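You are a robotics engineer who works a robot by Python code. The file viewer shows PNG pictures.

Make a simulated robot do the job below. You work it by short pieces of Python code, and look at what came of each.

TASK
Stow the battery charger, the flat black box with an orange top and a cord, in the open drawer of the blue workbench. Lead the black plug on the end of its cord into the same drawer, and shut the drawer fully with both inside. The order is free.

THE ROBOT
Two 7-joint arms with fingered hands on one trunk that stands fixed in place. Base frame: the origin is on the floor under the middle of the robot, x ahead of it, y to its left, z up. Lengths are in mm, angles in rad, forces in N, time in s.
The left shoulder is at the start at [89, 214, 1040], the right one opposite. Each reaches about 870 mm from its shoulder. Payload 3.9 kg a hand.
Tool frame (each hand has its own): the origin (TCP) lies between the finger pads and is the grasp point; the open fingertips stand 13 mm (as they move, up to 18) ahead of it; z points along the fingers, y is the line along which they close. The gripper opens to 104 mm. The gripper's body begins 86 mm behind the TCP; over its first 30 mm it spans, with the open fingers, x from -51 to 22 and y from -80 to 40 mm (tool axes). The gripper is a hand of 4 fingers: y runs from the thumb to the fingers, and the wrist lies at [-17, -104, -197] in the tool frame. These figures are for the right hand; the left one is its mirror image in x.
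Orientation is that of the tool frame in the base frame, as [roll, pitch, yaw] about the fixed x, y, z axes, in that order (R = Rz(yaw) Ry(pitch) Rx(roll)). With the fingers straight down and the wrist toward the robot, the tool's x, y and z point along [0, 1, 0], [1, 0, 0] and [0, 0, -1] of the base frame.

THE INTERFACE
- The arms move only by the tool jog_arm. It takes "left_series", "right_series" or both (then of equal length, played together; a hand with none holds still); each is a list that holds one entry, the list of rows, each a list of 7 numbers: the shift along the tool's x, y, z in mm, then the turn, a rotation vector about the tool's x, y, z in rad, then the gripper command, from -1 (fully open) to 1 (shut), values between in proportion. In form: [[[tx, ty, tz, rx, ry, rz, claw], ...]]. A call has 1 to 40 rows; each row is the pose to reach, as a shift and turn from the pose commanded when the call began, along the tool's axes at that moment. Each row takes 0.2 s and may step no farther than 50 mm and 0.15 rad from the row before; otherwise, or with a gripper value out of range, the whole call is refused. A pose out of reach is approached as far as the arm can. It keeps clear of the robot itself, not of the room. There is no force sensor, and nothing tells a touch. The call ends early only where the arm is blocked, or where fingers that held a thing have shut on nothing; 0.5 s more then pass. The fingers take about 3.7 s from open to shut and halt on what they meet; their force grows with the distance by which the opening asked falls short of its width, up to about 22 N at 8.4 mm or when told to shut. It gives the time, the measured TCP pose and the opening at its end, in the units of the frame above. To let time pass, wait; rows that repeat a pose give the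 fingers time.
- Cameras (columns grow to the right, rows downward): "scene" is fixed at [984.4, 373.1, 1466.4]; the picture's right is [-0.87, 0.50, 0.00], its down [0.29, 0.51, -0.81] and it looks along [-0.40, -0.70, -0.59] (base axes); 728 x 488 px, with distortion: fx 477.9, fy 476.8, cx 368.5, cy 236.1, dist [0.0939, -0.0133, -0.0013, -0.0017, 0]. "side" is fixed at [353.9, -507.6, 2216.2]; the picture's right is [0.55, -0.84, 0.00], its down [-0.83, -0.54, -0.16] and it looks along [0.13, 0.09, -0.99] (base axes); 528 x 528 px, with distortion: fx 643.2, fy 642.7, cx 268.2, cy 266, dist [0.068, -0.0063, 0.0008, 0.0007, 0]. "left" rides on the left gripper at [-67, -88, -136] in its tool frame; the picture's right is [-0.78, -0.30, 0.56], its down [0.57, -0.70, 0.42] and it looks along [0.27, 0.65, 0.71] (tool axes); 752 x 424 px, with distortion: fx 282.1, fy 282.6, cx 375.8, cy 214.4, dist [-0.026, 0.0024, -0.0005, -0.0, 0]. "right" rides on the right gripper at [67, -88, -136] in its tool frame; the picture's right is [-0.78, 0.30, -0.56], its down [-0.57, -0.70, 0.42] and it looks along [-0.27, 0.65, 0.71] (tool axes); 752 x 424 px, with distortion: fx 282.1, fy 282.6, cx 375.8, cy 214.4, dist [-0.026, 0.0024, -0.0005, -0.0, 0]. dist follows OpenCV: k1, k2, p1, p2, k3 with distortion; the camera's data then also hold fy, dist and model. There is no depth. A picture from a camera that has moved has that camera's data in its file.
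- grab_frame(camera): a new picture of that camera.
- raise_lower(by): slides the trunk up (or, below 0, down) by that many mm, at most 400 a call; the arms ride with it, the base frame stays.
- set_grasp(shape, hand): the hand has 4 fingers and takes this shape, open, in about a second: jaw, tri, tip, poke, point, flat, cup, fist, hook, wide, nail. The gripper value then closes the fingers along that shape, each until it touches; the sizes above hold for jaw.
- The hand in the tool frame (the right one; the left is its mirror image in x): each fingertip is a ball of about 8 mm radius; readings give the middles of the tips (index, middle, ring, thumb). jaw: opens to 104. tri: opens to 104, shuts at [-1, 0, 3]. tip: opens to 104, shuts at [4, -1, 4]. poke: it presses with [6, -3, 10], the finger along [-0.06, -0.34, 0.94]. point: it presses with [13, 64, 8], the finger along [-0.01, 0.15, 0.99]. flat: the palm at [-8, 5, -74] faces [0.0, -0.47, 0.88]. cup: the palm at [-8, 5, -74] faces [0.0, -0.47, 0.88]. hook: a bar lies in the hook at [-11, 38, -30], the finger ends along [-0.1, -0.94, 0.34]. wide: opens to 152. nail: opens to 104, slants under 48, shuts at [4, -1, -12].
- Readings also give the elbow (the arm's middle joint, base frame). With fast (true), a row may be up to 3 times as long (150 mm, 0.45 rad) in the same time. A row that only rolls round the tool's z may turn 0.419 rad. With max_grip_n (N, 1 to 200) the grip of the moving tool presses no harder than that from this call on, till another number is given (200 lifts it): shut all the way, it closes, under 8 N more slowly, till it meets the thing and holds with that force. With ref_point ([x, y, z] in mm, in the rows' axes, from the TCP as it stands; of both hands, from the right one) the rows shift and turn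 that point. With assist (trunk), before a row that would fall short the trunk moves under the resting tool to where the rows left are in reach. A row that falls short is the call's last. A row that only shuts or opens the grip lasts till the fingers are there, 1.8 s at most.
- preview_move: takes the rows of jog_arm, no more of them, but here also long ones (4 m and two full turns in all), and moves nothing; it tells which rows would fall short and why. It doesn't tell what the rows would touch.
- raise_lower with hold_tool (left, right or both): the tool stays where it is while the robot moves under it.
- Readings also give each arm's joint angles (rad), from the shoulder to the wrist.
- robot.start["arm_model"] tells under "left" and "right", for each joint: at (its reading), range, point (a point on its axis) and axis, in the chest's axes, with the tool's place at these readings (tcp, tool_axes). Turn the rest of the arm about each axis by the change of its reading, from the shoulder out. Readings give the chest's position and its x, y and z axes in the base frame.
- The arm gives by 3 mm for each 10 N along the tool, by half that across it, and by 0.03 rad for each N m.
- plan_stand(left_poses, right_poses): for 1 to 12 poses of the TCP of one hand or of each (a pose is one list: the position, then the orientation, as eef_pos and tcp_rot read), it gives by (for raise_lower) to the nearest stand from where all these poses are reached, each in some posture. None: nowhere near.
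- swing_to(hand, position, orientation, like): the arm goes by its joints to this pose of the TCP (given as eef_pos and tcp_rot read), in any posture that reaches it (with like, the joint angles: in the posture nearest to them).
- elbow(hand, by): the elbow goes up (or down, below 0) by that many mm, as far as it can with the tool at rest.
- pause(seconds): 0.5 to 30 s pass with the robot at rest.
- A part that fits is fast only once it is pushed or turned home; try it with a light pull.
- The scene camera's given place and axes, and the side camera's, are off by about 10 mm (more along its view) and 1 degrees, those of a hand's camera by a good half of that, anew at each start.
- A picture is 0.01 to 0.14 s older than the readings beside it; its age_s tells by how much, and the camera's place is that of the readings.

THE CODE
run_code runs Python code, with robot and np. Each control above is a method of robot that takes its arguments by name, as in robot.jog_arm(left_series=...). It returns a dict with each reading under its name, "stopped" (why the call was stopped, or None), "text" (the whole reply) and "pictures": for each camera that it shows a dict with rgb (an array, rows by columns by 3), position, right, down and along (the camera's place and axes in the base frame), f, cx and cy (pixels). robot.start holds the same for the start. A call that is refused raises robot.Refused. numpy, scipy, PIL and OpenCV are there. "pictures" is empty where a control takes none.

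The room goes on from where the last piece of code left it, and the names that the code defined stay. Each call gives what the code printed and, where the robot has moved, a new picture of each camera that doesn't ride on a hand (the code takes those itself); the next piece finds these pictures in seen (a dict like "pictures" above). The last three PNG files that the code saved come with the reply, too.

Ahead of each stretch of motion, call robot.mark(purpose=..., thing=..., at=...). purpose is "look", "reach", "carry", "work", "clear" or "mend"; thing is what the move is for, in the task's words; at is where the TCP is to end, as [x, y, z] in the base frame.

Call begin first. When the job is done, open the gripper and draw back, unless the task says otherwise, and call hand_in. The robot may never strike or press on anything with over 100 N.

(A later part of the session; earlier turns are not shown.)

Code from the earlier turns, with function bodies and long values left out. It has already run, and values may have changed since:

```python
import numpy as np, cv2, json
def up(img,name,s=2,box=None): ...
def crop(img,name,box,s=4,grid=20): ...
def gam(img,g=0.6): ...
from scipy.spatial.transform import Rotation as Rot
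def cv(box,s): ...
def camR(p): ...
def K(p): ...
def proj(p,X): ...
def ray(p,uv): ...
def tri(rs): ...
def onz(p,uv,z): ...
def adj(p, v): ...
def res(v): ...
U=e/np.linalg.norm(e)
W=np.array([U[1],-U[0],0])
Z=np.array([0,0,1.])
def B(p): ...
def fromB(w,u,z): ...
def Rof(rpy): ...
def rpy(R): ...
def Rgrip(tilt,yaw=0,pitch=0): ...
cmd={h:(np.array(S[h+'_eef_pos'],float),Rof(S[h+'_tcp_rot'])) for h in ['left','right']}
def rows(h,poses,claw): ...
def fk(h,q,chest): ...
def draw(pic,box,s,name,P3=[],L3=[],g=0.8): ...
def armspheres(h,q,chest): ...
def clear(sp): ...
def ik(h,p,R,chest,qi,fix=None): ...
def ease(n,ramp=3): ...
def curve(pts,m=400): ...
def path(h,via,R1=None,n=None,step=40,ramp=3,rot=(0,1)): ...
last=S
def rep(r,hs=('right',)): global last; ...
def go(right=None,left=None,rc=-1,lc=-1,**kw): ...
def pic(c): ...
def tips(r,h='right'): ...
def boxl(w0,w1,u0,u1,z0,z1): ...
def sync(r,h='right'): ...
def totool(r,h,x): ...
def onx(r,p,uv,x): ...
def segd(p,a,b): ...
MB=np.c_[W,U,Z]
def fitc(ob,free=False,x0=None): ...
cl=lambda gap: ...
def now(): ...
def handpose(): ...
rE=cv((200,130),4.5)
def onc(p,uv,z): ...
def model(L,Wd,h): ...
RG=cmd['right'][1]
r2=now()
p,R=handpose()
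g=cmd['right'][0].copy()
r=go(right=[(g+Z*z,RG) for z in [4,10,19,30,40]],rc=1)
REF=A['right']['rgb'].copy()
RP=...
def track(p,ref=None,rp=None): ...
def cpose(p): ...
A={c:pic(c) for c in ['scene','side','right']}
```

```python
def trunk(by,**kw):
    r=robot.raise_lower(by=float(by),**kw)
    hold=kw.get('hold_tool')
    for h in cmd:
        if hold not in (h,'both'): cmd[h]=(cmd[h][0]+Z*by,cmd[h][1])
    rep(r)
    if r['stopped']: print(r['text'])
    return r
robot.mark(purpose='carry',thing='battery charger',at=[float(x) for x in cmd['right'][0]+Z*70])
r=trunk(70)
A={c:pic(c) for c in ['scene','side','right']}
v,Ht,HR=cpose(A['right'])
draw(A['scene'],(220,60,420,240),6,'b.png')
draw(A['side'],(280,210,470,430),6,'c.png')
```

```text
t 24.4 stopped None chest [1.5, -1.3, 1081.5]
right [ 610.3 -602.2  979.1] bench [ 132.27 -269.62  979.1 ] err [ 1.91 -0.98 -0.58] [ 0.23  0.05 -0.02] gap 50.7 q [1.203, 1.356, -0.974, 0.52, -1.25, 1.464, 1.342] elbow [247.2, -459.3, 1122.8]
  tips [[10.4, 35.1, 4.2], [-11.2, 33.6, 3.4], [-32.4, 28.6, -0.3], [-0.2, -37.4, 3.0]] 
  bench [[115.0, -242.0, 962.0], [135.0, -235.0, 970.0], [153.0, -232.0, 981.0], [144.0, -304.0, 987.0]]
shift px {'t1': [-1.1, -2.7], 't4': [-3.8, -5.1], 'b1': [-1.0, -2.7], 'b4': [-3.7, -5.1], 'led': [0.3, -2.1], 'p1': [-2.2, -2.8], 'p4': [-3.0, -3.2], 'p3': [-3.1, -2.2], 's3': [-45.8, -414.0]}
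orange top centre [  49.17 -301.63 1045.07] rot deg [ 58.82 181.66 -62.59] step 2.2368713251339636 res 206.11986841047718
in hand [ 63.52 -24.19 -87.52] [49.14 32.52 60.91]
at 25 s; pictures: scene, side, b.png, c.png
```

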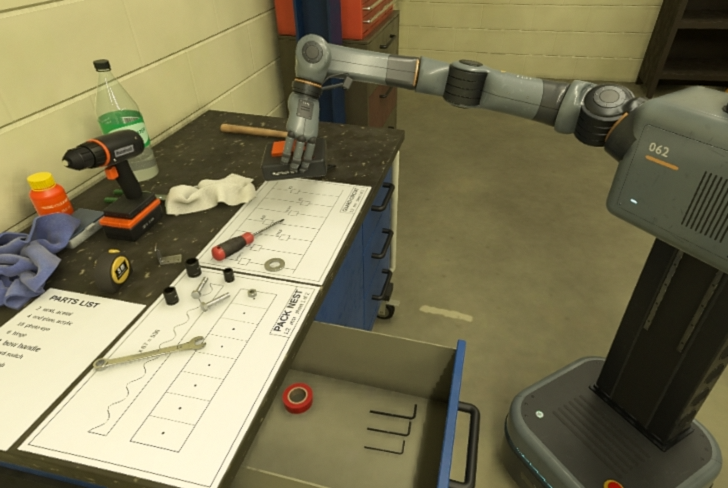

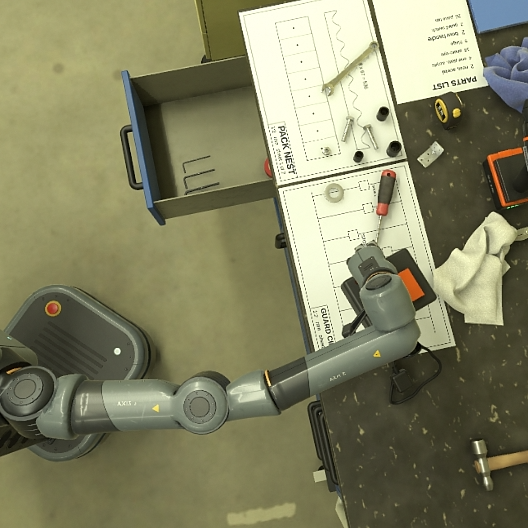

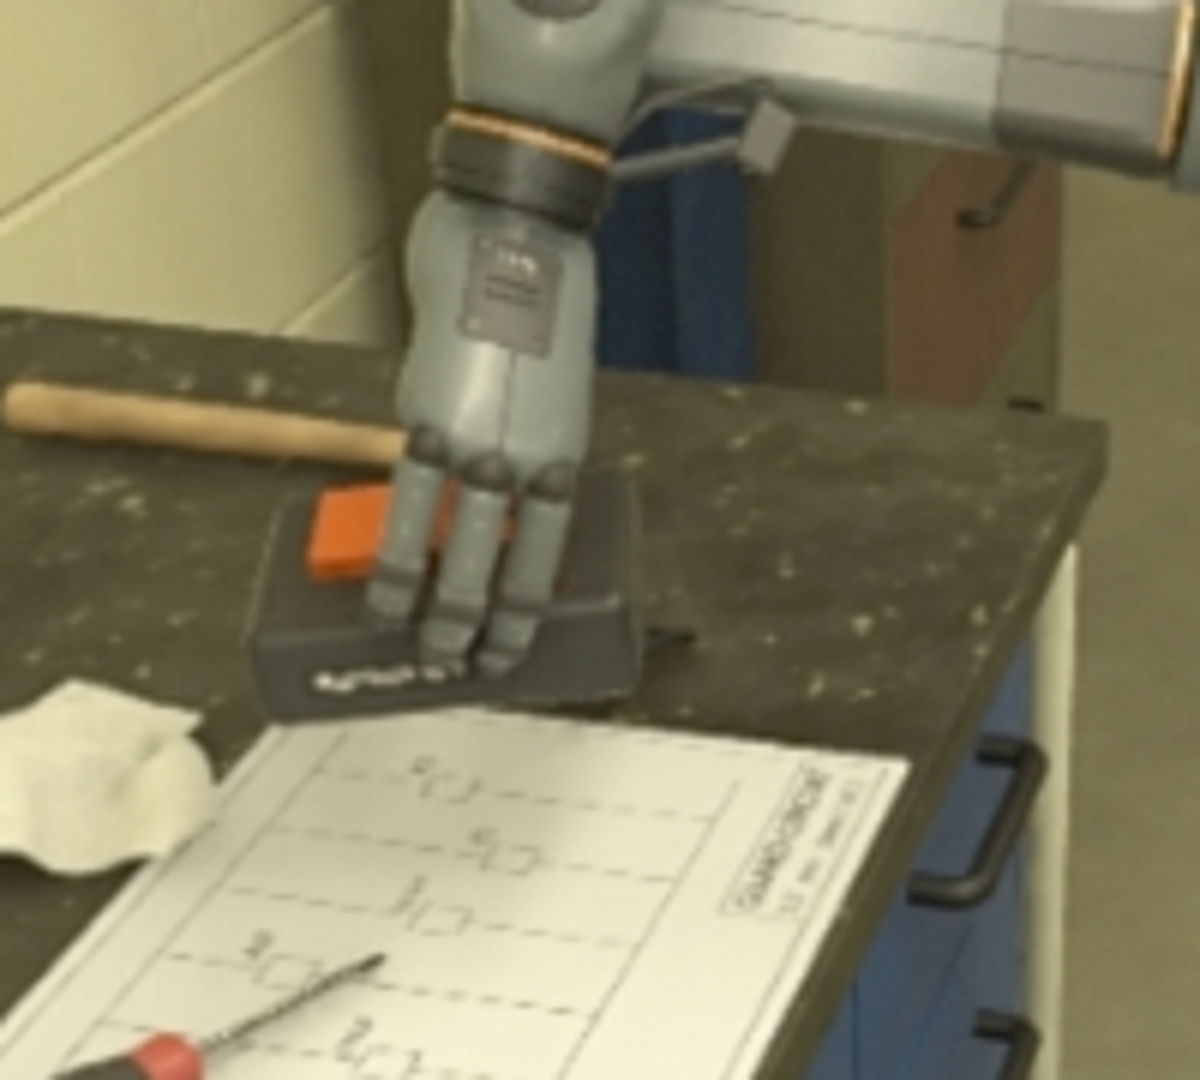

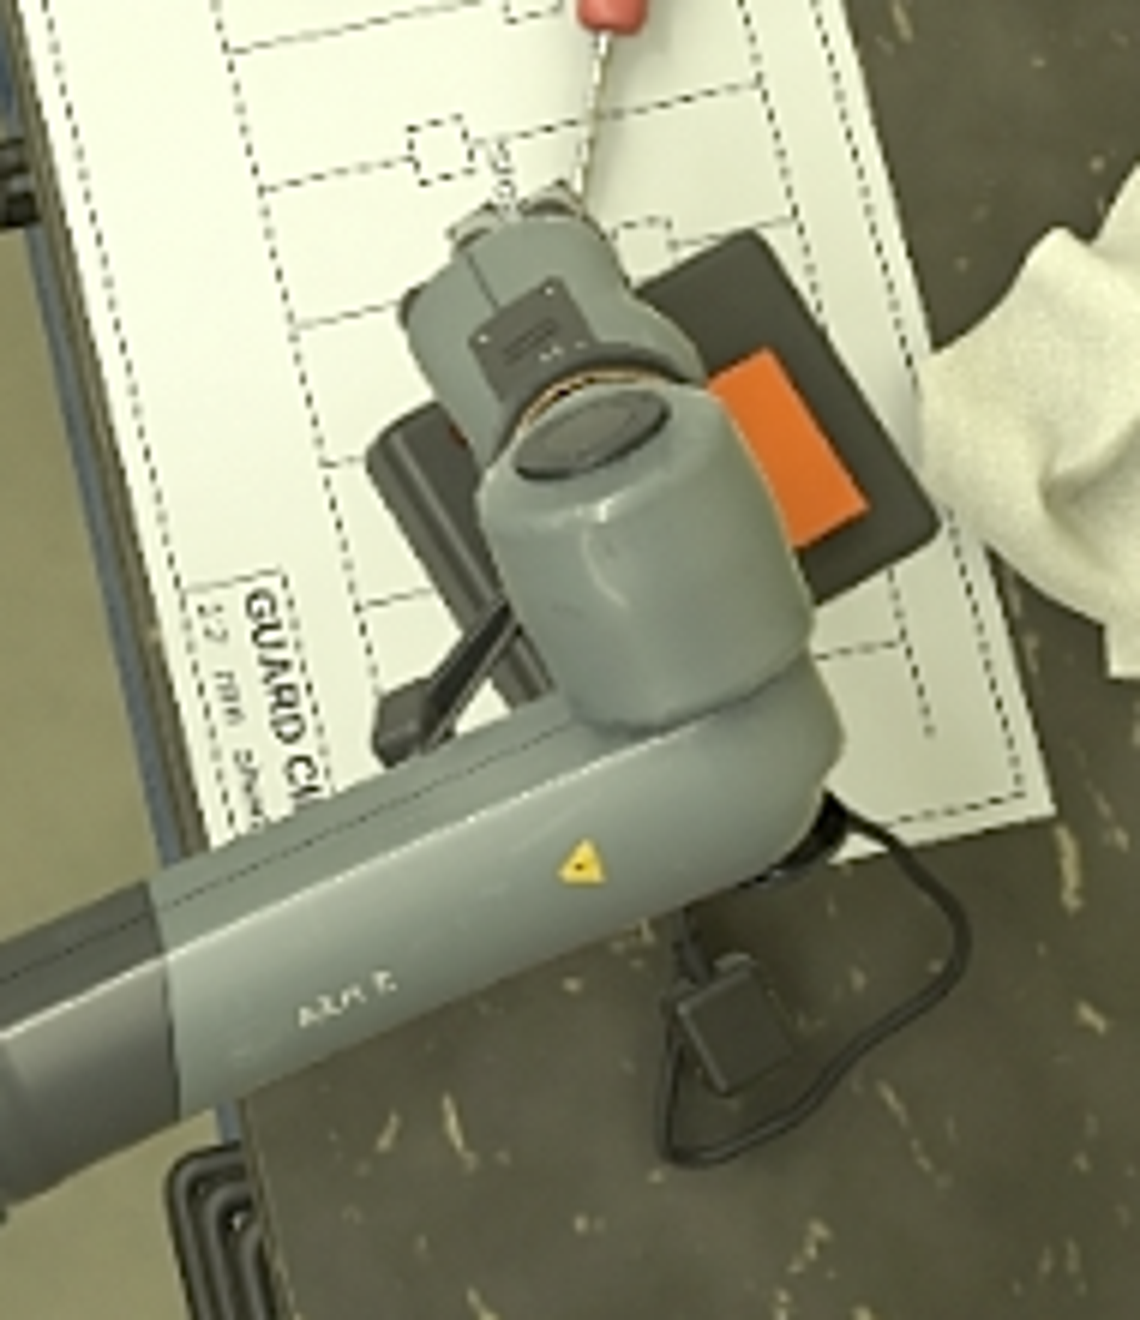

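```python
RP.pop('s3',None)
A={c:pic(c) for c in ['scene','side','right']}
v,Ht,HR=cpose(A['right'])
print([(HR.T@(np.array(t)-Ht)).round(1) for t in last['right_fingertips']])
draw(A['right'],(200,130,520,424),4.5,'a.png')
L=pic('left'); draw(L,(0,0,752,424),1.5,'b.png')
```

```text
shift px {'t1': [-1.2, -2.7], 't4': [-3.8, -5.2], 'b1': [-1.0, -2.7], 'b4': [-3.6, -5.1], 'led': [0.4, -2.1], 'p1': [-2.2, -2.7], 'p4': [-3.2, -3.2], 'p3': [-3.1, -2.2]}
orange top centre [ 163.26 -301.27  981.09] rot deg [-3.2   5.69 18.07] step 8.031133205802908 res 1.756960608099007
in hand [-16.69 -36.08  15.12] [-164.43  -24.64  176.16]
[array([-24.8,  70.3, -18.9]), array([-5.6, 70.1, -8.8]), array([11.8, 67.2,  4.5]), array([-20.1,   0.9,   4. ])]
at 25 s; pictures: a.png, b.png
```

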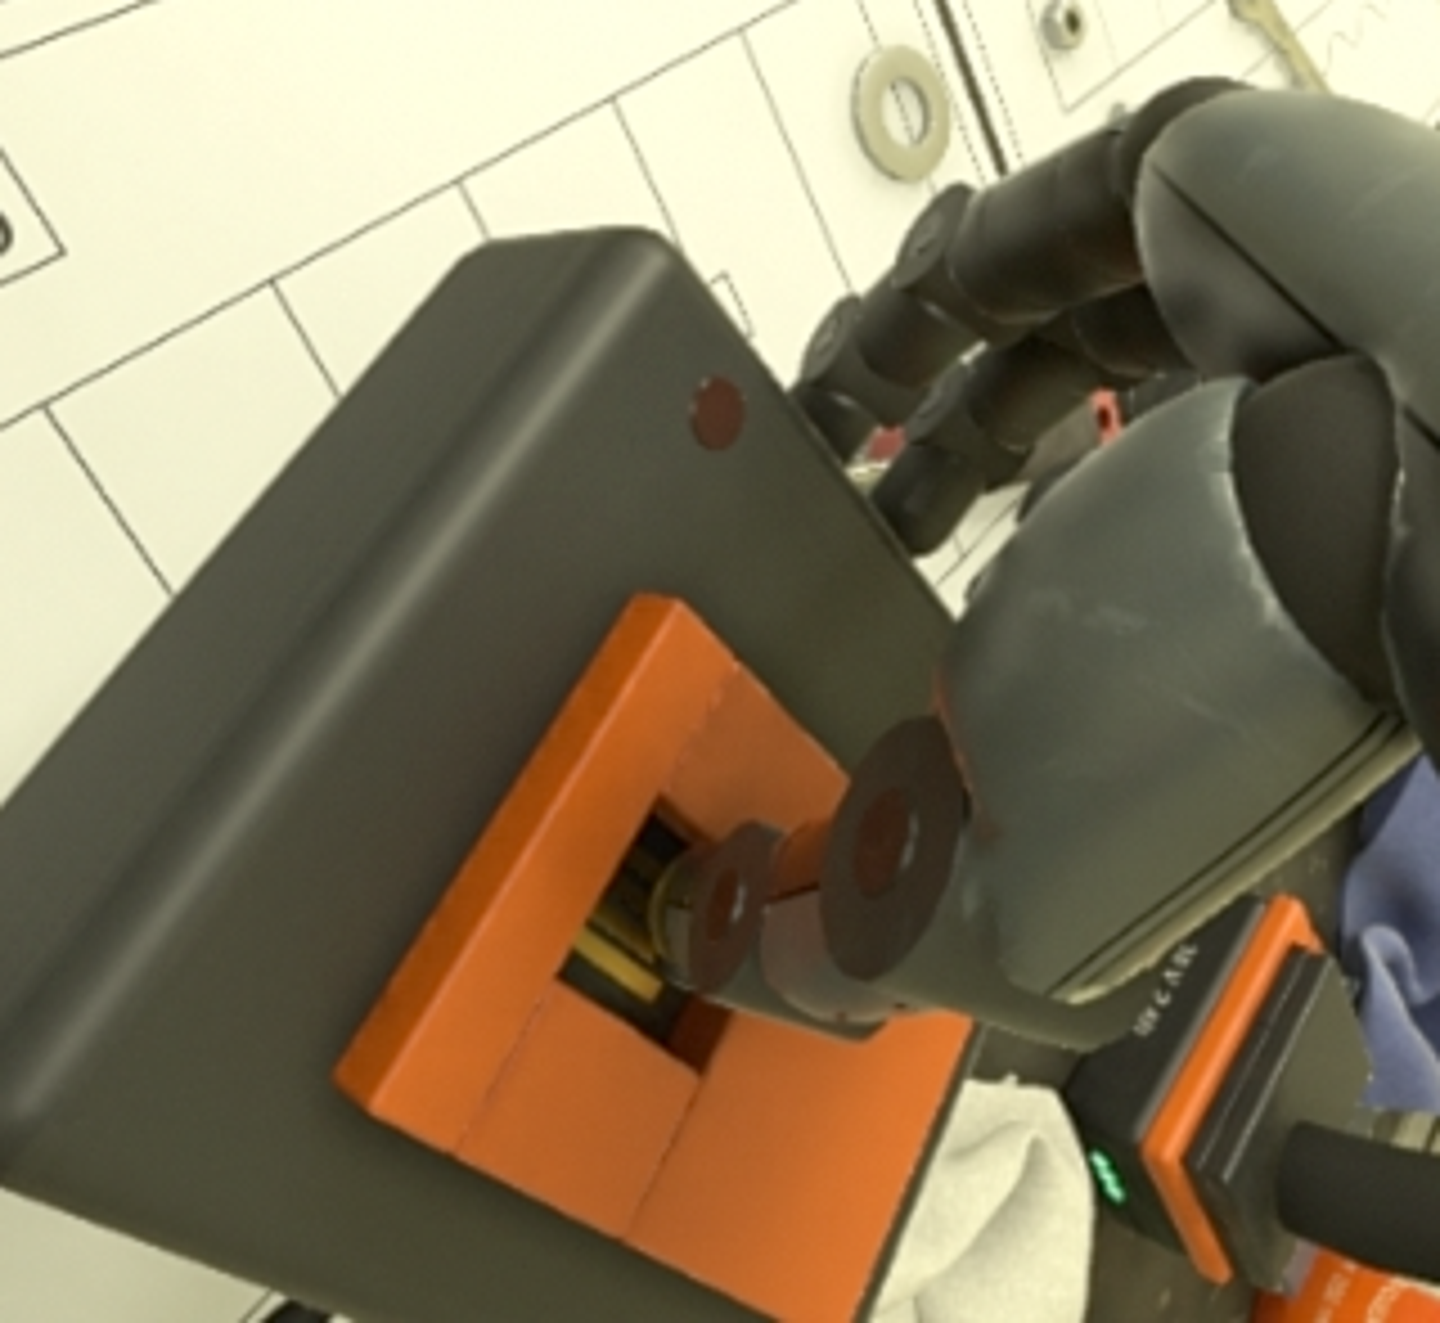

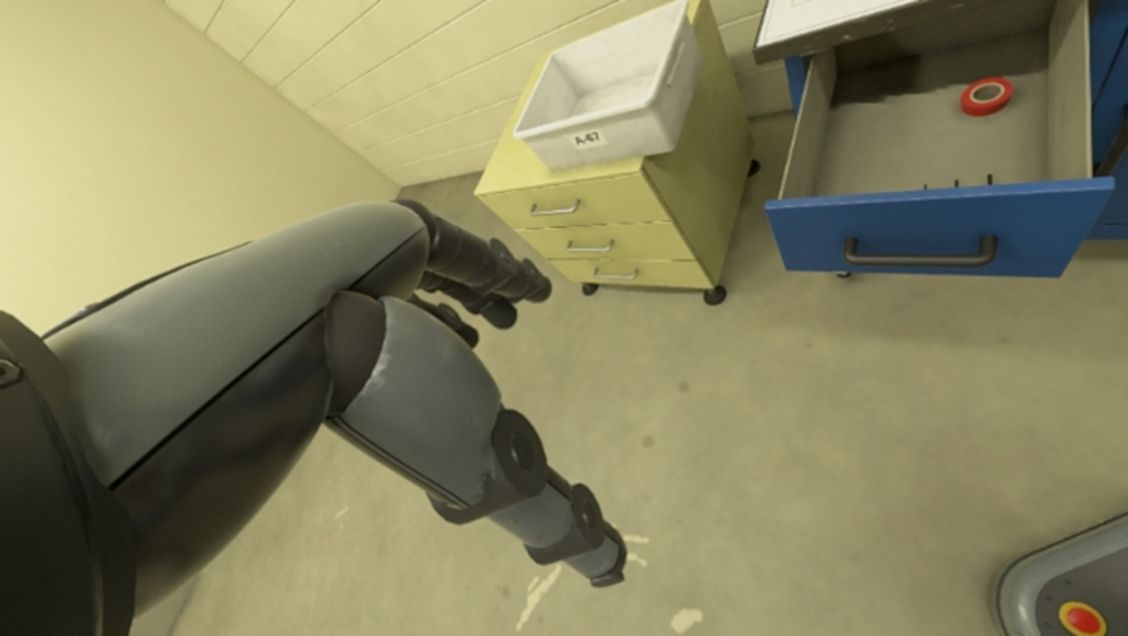

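```python
robot.mark(purpose='carry',thing='battery charger and its plug',at=[float(x) for x in cmd['right'][0]+Z*200])
r=trunk(200)
A={c:pic(c) for c in ['scene','side','right']}
v,Ht,HR=cpose(A['right'])
print([(HR.T@(np.array(t)-Ht)).round(1) for t in last['right_fingertips']])
draw(A['scene'],(200,20,420,240),5.5,'b.png')
draw(A['side'],(300,210,500,440),6,'c.png')
```

```text
t 27.8 stopped None chest [0.5, -0.9, 1282.3]
right [ 609.3 -601.9 1178.9] bench [ 131.35 -270.1  1178.9 ] err [ 0.91 -0.68 -0.78] [ 0.19  0.08 -0.14] gap 50.7 q [1.197, 1.358, -0.965, 0.525, -1.251, 1.464, 1.344] elbow [247.1, -462.3, 1325.0]
  tips [[10.4, 35.1, 4.2], [-11.0, 34.8, 4.7], [-32.0, 30.2, 1.1], [-2.8, -36.9, 3.5]] 
  bench [[114.0, -242.0, 1162.0], [134.0, -235.0, 1168.0], [152.0, -231.0, 1179.0], [145.0, -304.0, 1187.0]]
shift px {'t1': [0.5, -1.4], 't4': [-0.5, -2.6], 'b1': [0.6, -1.4], 'b4': [-0.5, -2.5], 'led': [1.1, -1.1], 'p1': [-0.1, -1.3], 'p4': [-0.5, -1.7], 'p3': [-0.7, -1.6]}
orange top centre [ 162.86 -300.35 1182.03] rot deg [-3.43  6.03 18.76] step 8.033046818482797 res 1.9110832559804862
in hand [-18.   -35.8   14.96] [-164.48  -24.82  175.38]
[array([-25. ,  70.4, -19.3]), array([ -5.5,  70.7, -10.5]), array([11.7, 67.8,  2.6]), array([-18.6,   1.2,   3.8])]
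at 28 s; pictures: scene, side, b.png, c.png
```

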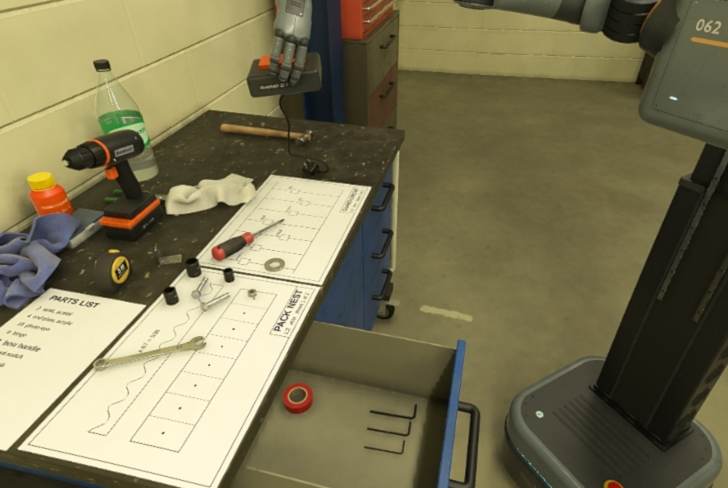

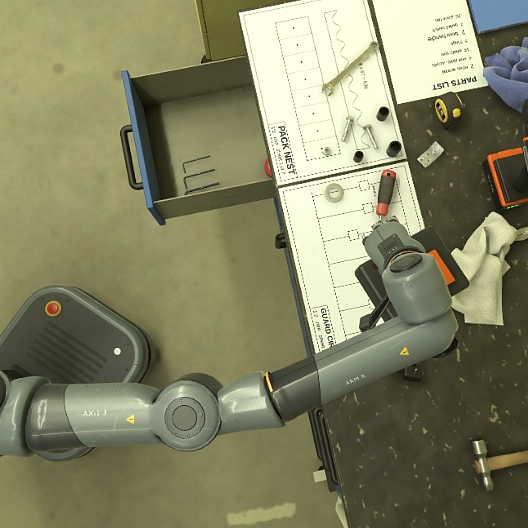

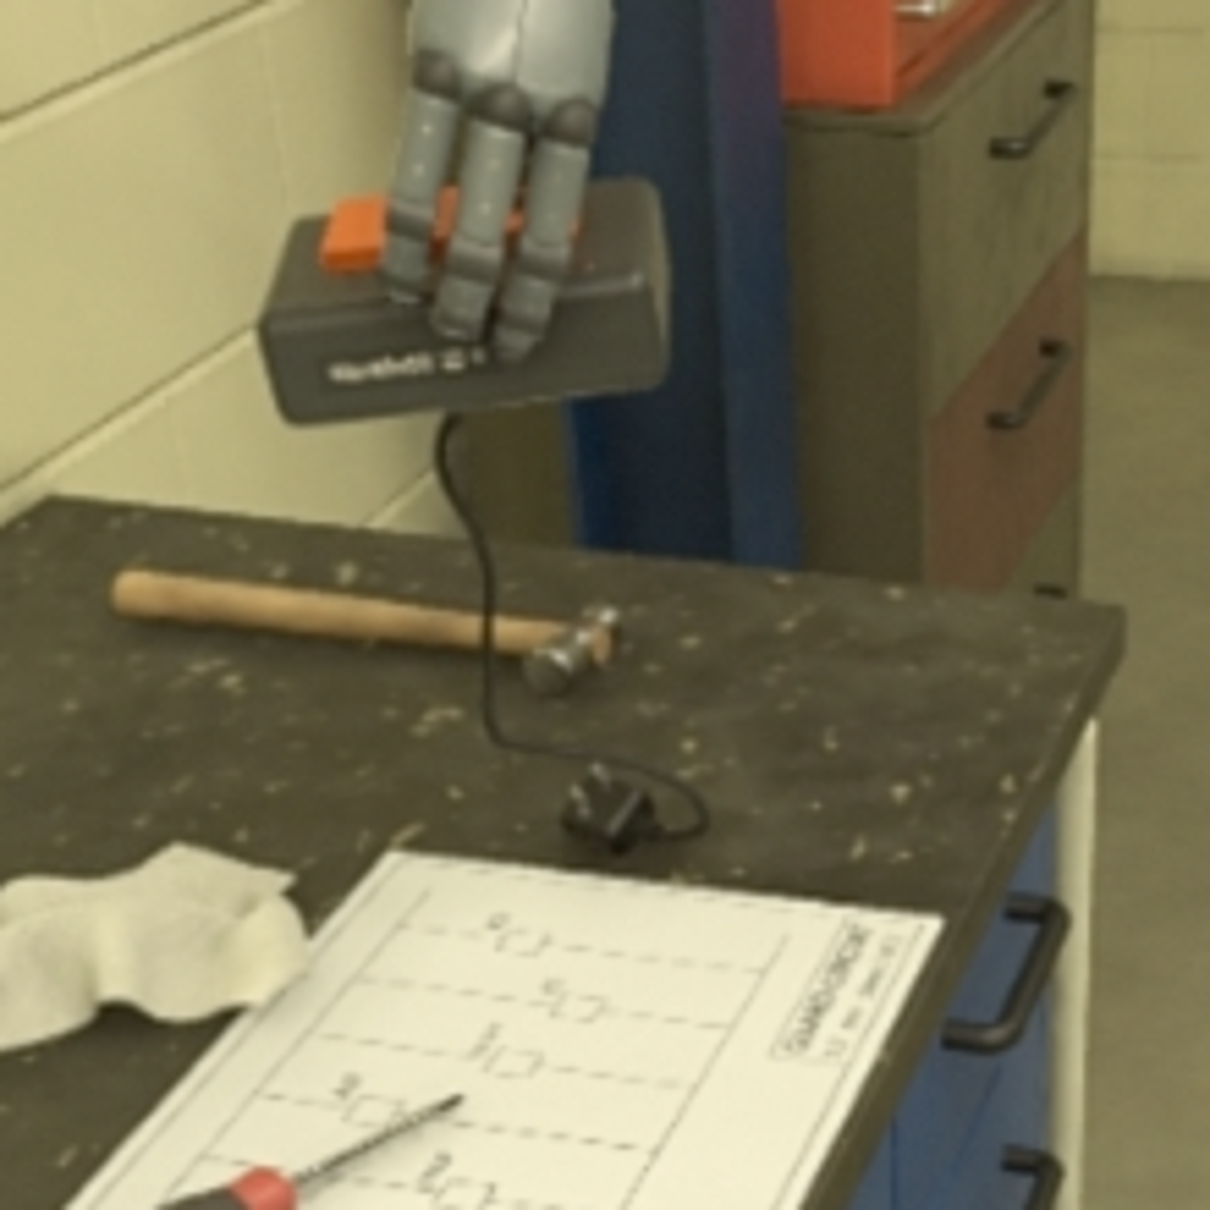

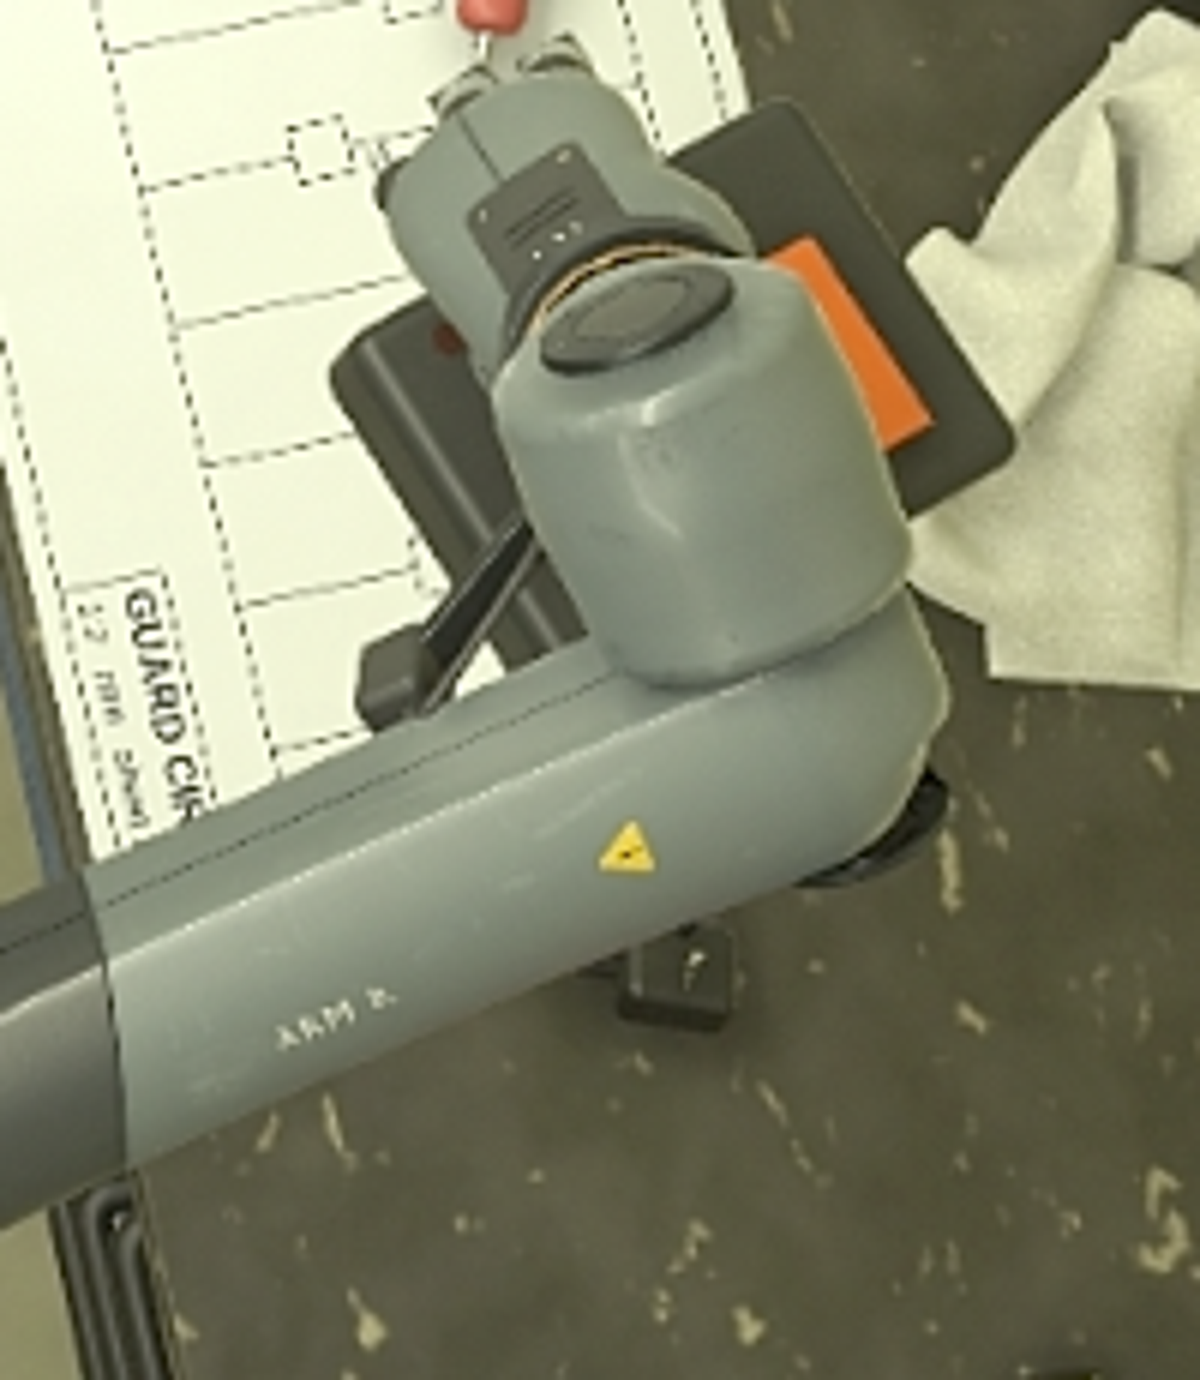

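```python
g=cmd['right'][0]+Z*110-W*40-U*10
pp=path('right',[cmd['right'][0]+Z*55-W*12-U*8,g],RG,step=18,ramp=3)
t=robot.preview_move(right_series=[rows('right',pp,1)])['text']; print(t); assert 'every row' in t
robot.mark(purpose='carry',thing='battery charger and its plug',at=[float(x) for x in g])
r=go(right=pp,rc=1)
A={c:pic(c) for c in ['scene','side','right']}
v,Ht,HR=cpose(A['right'])
print([(HR.T@(np.array(t)-Ht)).round(1) for t in last['right_fingertips']])
draw(A['scene'],(200,0,420,220),5.5,'b.png')
draw(A['side'],(300,210,500,440),6,'c.png')
```

```text
every row is in reach
right fingertips at the last pose, as now bent (base frame): [[582.0, -549.0, 1273.0], [600.0, -557.0, 1280.0], [616.0, -567.0, 1291.0], [561.0, -615.0, 1298.0]]
t 30.9 stopped None chest [0.4, -0.7, 1282.3]
right [ 573.8 -580.1 1290.2] bench [  90.7  -279.23 1290.2 ] err [1.05 0.39 0.52] [-0.11  0.01 -0.17] gap 50.7 q [1.377, 1.484, -0.956, 0.656, -1.318, 1.648, 1.473] elbow [221.0, -468.4, 1363.0]
  tips [[10.4, 35.1, 4.2], [-11.0, 34.8, 4.7], [-31.7, 28.9, 0.7], [-1.9, -37.0, 3.0]] 
  bench [[74.0, -251.0, 1273.0], [93.0, -244.0, 1280.0], [111.0, -241.0, 1291.0], [104.0, -313.0, 1299.0]]
shift px {'t1': [-0.2, -2.3], 't4': [-2.6, -4.5], 'b1': [-0.2, -2.3], 'b4': [-2.4, -4.5], 'led': [0.9, -1.8], 'p1': [-1.4, -2.3], 'p4': [-2.0, -2.8], 'p3': [-2.1, -2.4]}
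orange top centre [ 121.64 -310.87 1292.32] rot deg [-2.82  6.07 18.52] step 8.036783999225893 res 1.8828697165361632
in hand [-17.31 -35.76  15.12] [-164.14  -24.67  175.78]
[array([-24.9,  70.1, -19.3]), array([ -5.3,  70.6, -10.7]), array([11.4, 66.8,  2.9]), array([-19.1,   1.2,   4.4])]
at 33 s; pictures: scene, side, b.png, c.png
```

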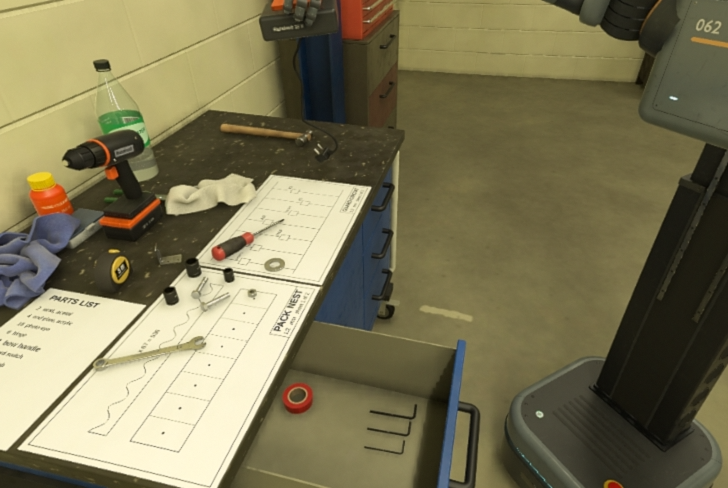

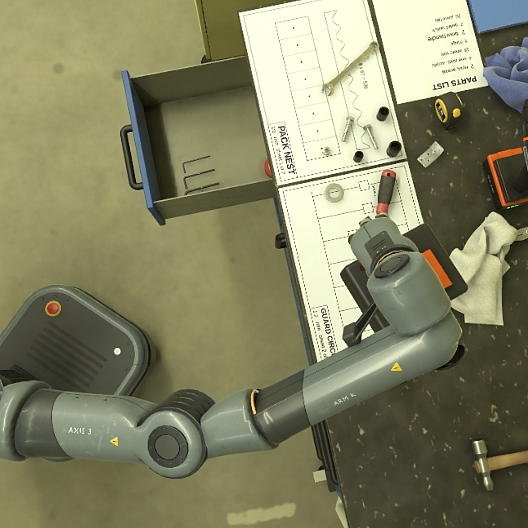

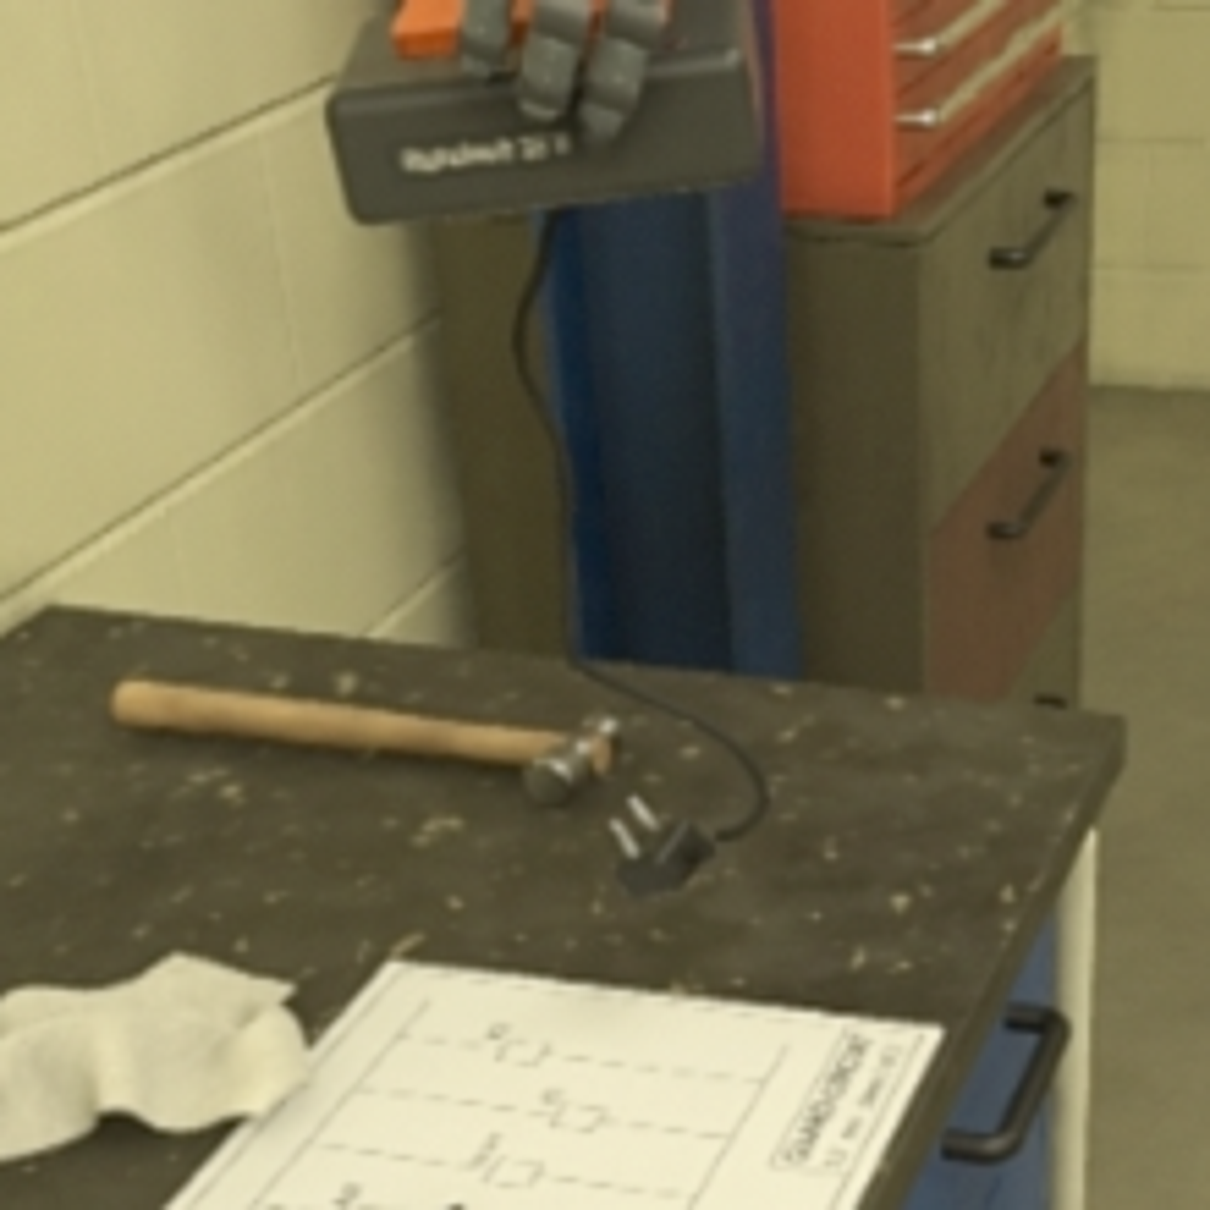

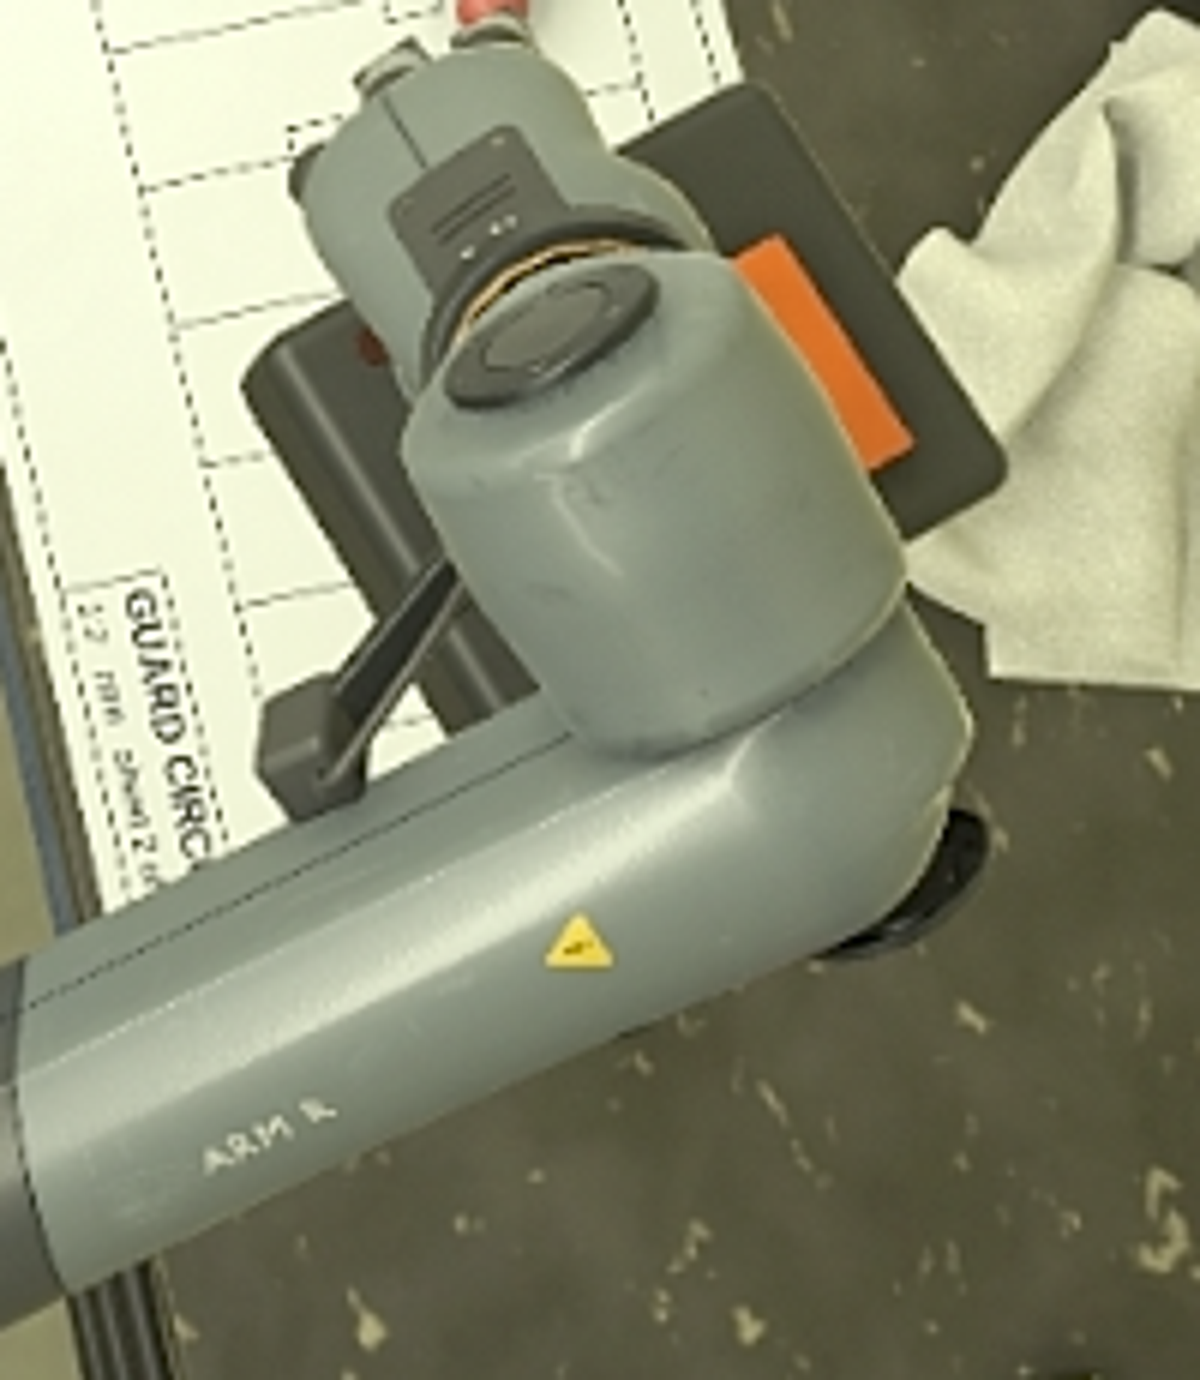

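```python
A={c:pic(c) for c in ['scene','side','right']}
cF=cv((200,0),5.5)
for z in [835,860,880,900,920]:
    x=onz(A['scene'],cF(660,868),z); print(B(x),proj(A['side'],x))
# in-hand geometry
CB=np.array([[sx*72,7+sy*58.5,z] for z in (-51,-8) for sx,sy in [(-1,-1),(1,-1),(1,1),(-1,1)]],float)
keys=[np.array(k,float) for k in [[(-135.7,178.6),(-208.5,173),(-208,147)],[(-131.5,140),(-212,133),(-213,105)],[(-127.5,101.6),(-216,94),(-217,62)]]]
KP=np.vstack([np.linspace(k[i],k[i+1],12) for k in keys for i in range(2)])
def place_pose(w,u,yaw,lx,ly,zf=594):
    Rc=Rot.from_euler('z',yaw,degrees=True).as_matrix()@Rot.from_rotvec(np.radians([lx,ly,0])).as_matrix()
    c=(CB-[0,7,-51])@Rc.T; o=np.array([w,u,zf-c[:,2].min()])-Rc@[0,7,-51]
    R=MB@Rc@HR.T; p=fromB(*o)-R@Ht
    return p,R,CB@Rc.T+o
def evalp(w,u,yaw,lx,ly):
    p,R,c=place_pose(w,u,yaw,lx,ly)
    R2=Rot.from_euler('z',yaw,degrees=True).as_matrix()[:2,:2]
    def sd(x):
        q=np.abs((np.atleast_2d(x)-[w,u])@R2)-[72,58.5]; return (np.linalg.norm(np.maximum(q,0),axis=1)+np.minimum(q.max(1),0)).min()
    wr=B(p+R@[-17,-104,-197]); cam=B(p+R@[70,-97,-146])
    return dict(key=sd(KP)-2,tape=sd([27,110])-31,reach=np.hypot(wr[0]+512,wr[1]+355),cam=cam[0]-22+282,wmax=c[:,0].max(),umax=c[:,1].max(),hi=c[:4,2].max()-594,wz=wr[2])
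out=[]
for yaw in [-10,0,5,10,15,20,25,30,40]:
  for lx in [0,4,8,12]:
    best=None
    for w in range(-150,-45,5):
      for u in range(170,275,3):
        e=evalp(w,u,yaw,lx,0)
        if e['key']>4 and e['tape']>8 and e['cam']>8 and e['umax']<335:
            if best is None or e['reach']<best[2]['reach']: best=(w,u,e)
            break
    print(yaw,lx,best[:2],{k:round(float(x)) for k,x in best[2].items()})
draw(A['scene'],(200,0,420,220),5.5,'b.png')
```

```text
[ 187.81 -545.22  835.  ] [[421.68 411.48]]
[ 169.44 -496.63  860.  ] [[409.86 390.58]]
[ 154.73 -457.76  880.  ] [[400.22 373.5 ]]
[ 140.03 -418.89  900.  ] [[390.4 356.1]]
[ 125.33 -380.02  920.  ] [[380.39 338.34]]
-10 0 (-95, 239) {'key': 6, 'tape': 54, 'reach': 672, 'cam': 12, 'wmax': -14, 'umax': 309, 'hi': 0, 'wz': 847}
-10 4 (-95, 239) {'key': 6, 'tape': 54, 'reach': 655, 'cam': 10, 'wmax': -14, 'umax': 309, 'hi': 8, 'wz': 849}
-10 8 (-85, 236) {'key': 5, 'tape': 45, 'reach': 641, 'cam': 18, 'wmax': -4, 'umax': 306, 'hi': 16, 'wz': 850}
-10 12 (-85, 236) {'key': 5, 'tape': 45, 'reach': 625, 'cam': 16, 'wmax': -4, 'umax': 305, 'hi': 24, 'wz': 849}
0 0 (-55, 209) {'key': 7, 'tape': 11, 'reach': 654, 'cam': 55, 'wmax': 17, 'umax': 268, 'hi': 0, 'wz': 847}
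0 4 (-55, 209) {'key': 7, 'tape': 11, 'reach': 640, 'cam': 55, 'wmax': 17, 'umax': 267, 'hi': 8, 'wz': 849}
0 8 (-55, 209) {'key': 7, 'tape': 11, 'reach': 625, 'cam': 55, 'wmax': 17, 'umax': 267, 'hi': 16, 'wz': 850}
0 12 (-55, 209) {'key': 7, 'tape': 11, 'reach': 611, 'cam': 55, 'wmax': 17, 'umax': 266, 'hi': 24, 'wz': 849}
5 0 (-55, 203) {'key': 8, 'tape': 10, 'reach': 644, 'cam': 58, 'wmax': 22, 'umax': 268, 'hi': 0, 'wz': 847}
5 4 (-55, 203) {'key': 8, 'tape': 10, 'reach': 630, 'cam': 59, 'wmax': 22, 'umax': 267, 'hi': 8, 'wz': 849}
5 8 (-55, 203) {'key': 8, 'tape': 10, 'reach': 617, 'cam': 60, 'wmax': 22, 'umax': 267, 'hi': 16, 'wz': 850}
5 12 (-55, 203) {'key': 8, 'tape': 10, 'reach': 604, 'cam': 61, 'wmax': 22, 'umax': 266, 'hi': 24, 'wz': 849}
10 0 (-60, 200) {'key': 4, 'tape': 14, 'reach': 633, 'cam': 57, 'wmax': 21, 'umax': 270, 'hi': 0, 'wz': 847}
10 4 (-60, 200) {'key': 4, 'tape': 14, 'reach': 621, 'cam': 59, 'wmax': 22, 'umax': 270, 'hi': 8, 'wz': 849}
10 8 (-60, 200) {'key': 4, 'tape': 14, 'reach': 609, 'cam': 61, 'wmax': 22, 'umax': 270, 'hi': 16, 'wz': 850}
10 12 (-60, 200) {'key': 4, 'tape': 14, 'reach': 598, 'cam': 63, 'wmax': 22, 'umax': 269, 'hi': 24, 'wz': 849}
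15 0 (-55, 191) {'key': 7, 'tape': 10, 'reach': 625, 'cam': 67, 'wmax': 30, 'umax': 266, 'hi': 0, 'wz': 847}
15 4 (-55, 191) {'key': 7, 'tape': 10, 'reach': 614, 'cam': 70, 'wmax': 30, 'umax': 266, 'hi': 8, 'wz': 849}
15 8 (-55, 191) {'key': 7, 'tape': 10, 'reach': 604, 'cam': 73, 'wmax': 31, 'umax': 266, 'hi': 16, 'wz': 850}
15 12 (-55, 191) {'key': 7, 'tape': 10, 'reach': 594, 'cam': 76, 'wmax': 32, 'umax': 265, 'hi': 24, 'wz': 849}
20 0 (-55, 185) {'key': 4, 'tape': 9, 'reach': 617, 'cam': 74, 'wmax': 33, 'umax': 265, 'hi': 0, 'wz': 847}
20 4 (-55, 185) {'key': 4, 'tape': 9, 'reach': 608, 'cam': 78, 'wmax': 34, 'umax': 264, 'hi': 8, 'wz': 849}
20 8 (-55, 185) {'key': 4, 'tape': 9, 'reach': 599, 'cam': 82, 'wmax': 35, 'umax': 264, 'hi': 16, 'wz': 850}
20 12 (-55, 185) {'key': 4, 'tape': 9, 'reach': 591, 'cam': 86, 'wmax': 35, 'umax': 263, 'hi': 24, 'wz': 849}
25 0 (-50, 182) {'key': 5, 'tape': 8, 'reach': 615, 'cam': 86, 'wmax': 40, 'umax': 265, 'hi': 0, 'wz': 847}
25 4 (-50, 182) {'key': 5, 'tape': 8, 'reach': 608, 'cam': 91, 'wmax': 41, 'umax': 265, 'hi': 8, 'wz': 849}
25 8 (-50, 182) {'key': 5, 'tape': 8, 'reach': 601, 'cam': 96, 'wmax': 42, 'umax': 265, 'hi': 16, 'wz': 850}
25 12 (-50, 182) {'key': 5, 'tape': 8, 'reach': 594, 'cam': 101, 'wmax': 43, 'umax': 264, 'hi': 24, 'wz': 849}
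30 0 (-50, 188) {'key': 5, 'tape': 17, 'reach': 618, 'cam': 95, 'wmax': 42, 'umax': 275, 'hi': 0, 'wz': 847}
30 4 (-50, 188) {'key': 5, 'tape': 17, 'reach': 612, 'cam': 101, 'wmax': 43, 'umax': 275, 'hi': 8, 'wz': 849}
30 8 (-50, 188) {'key': 5, 'tape': 17, 'reach': 607, 'cam': 106, 'wmax': 44, 'umax': 274, 'hi': 16, 'wz': 850}
30 12 (-50, 188) {'key': 5, 'tape': 17, 'reach': 602, 'cam': 112, 'wmax': 45, 'umax': 274, 'hi': 24, 'wz': 849}
40 0 (-50, 200) {'key': 5, 'tape': 29, 'reach': 627, 'cam': 114, 'wmax': 43, 'umax': 291, 'hi': 0, 'wz': 847}
40 4 (-50, 200) {'key': 5, 'tape': 29, 'reach': 624, 'cam': 122, 'wmax': 45, 'umax': 291, 'hi': 8, 'wz': 849}
40 8 (-50, 200) {'key': 5, 'tape': 29, 'reach': 622, 'cam': 129, 'wmax': 46, 'umax': 291, 'hi': 16, 'wz': 850}
40 12 (-50, 200) {'key': 5, 'tape': 29, 'reach': 620, 'cam': 136, 'wmax': 48, 'umax': 290, 'hi': 24, 'wz': 849}
at 37 s; pictures: b.png
```

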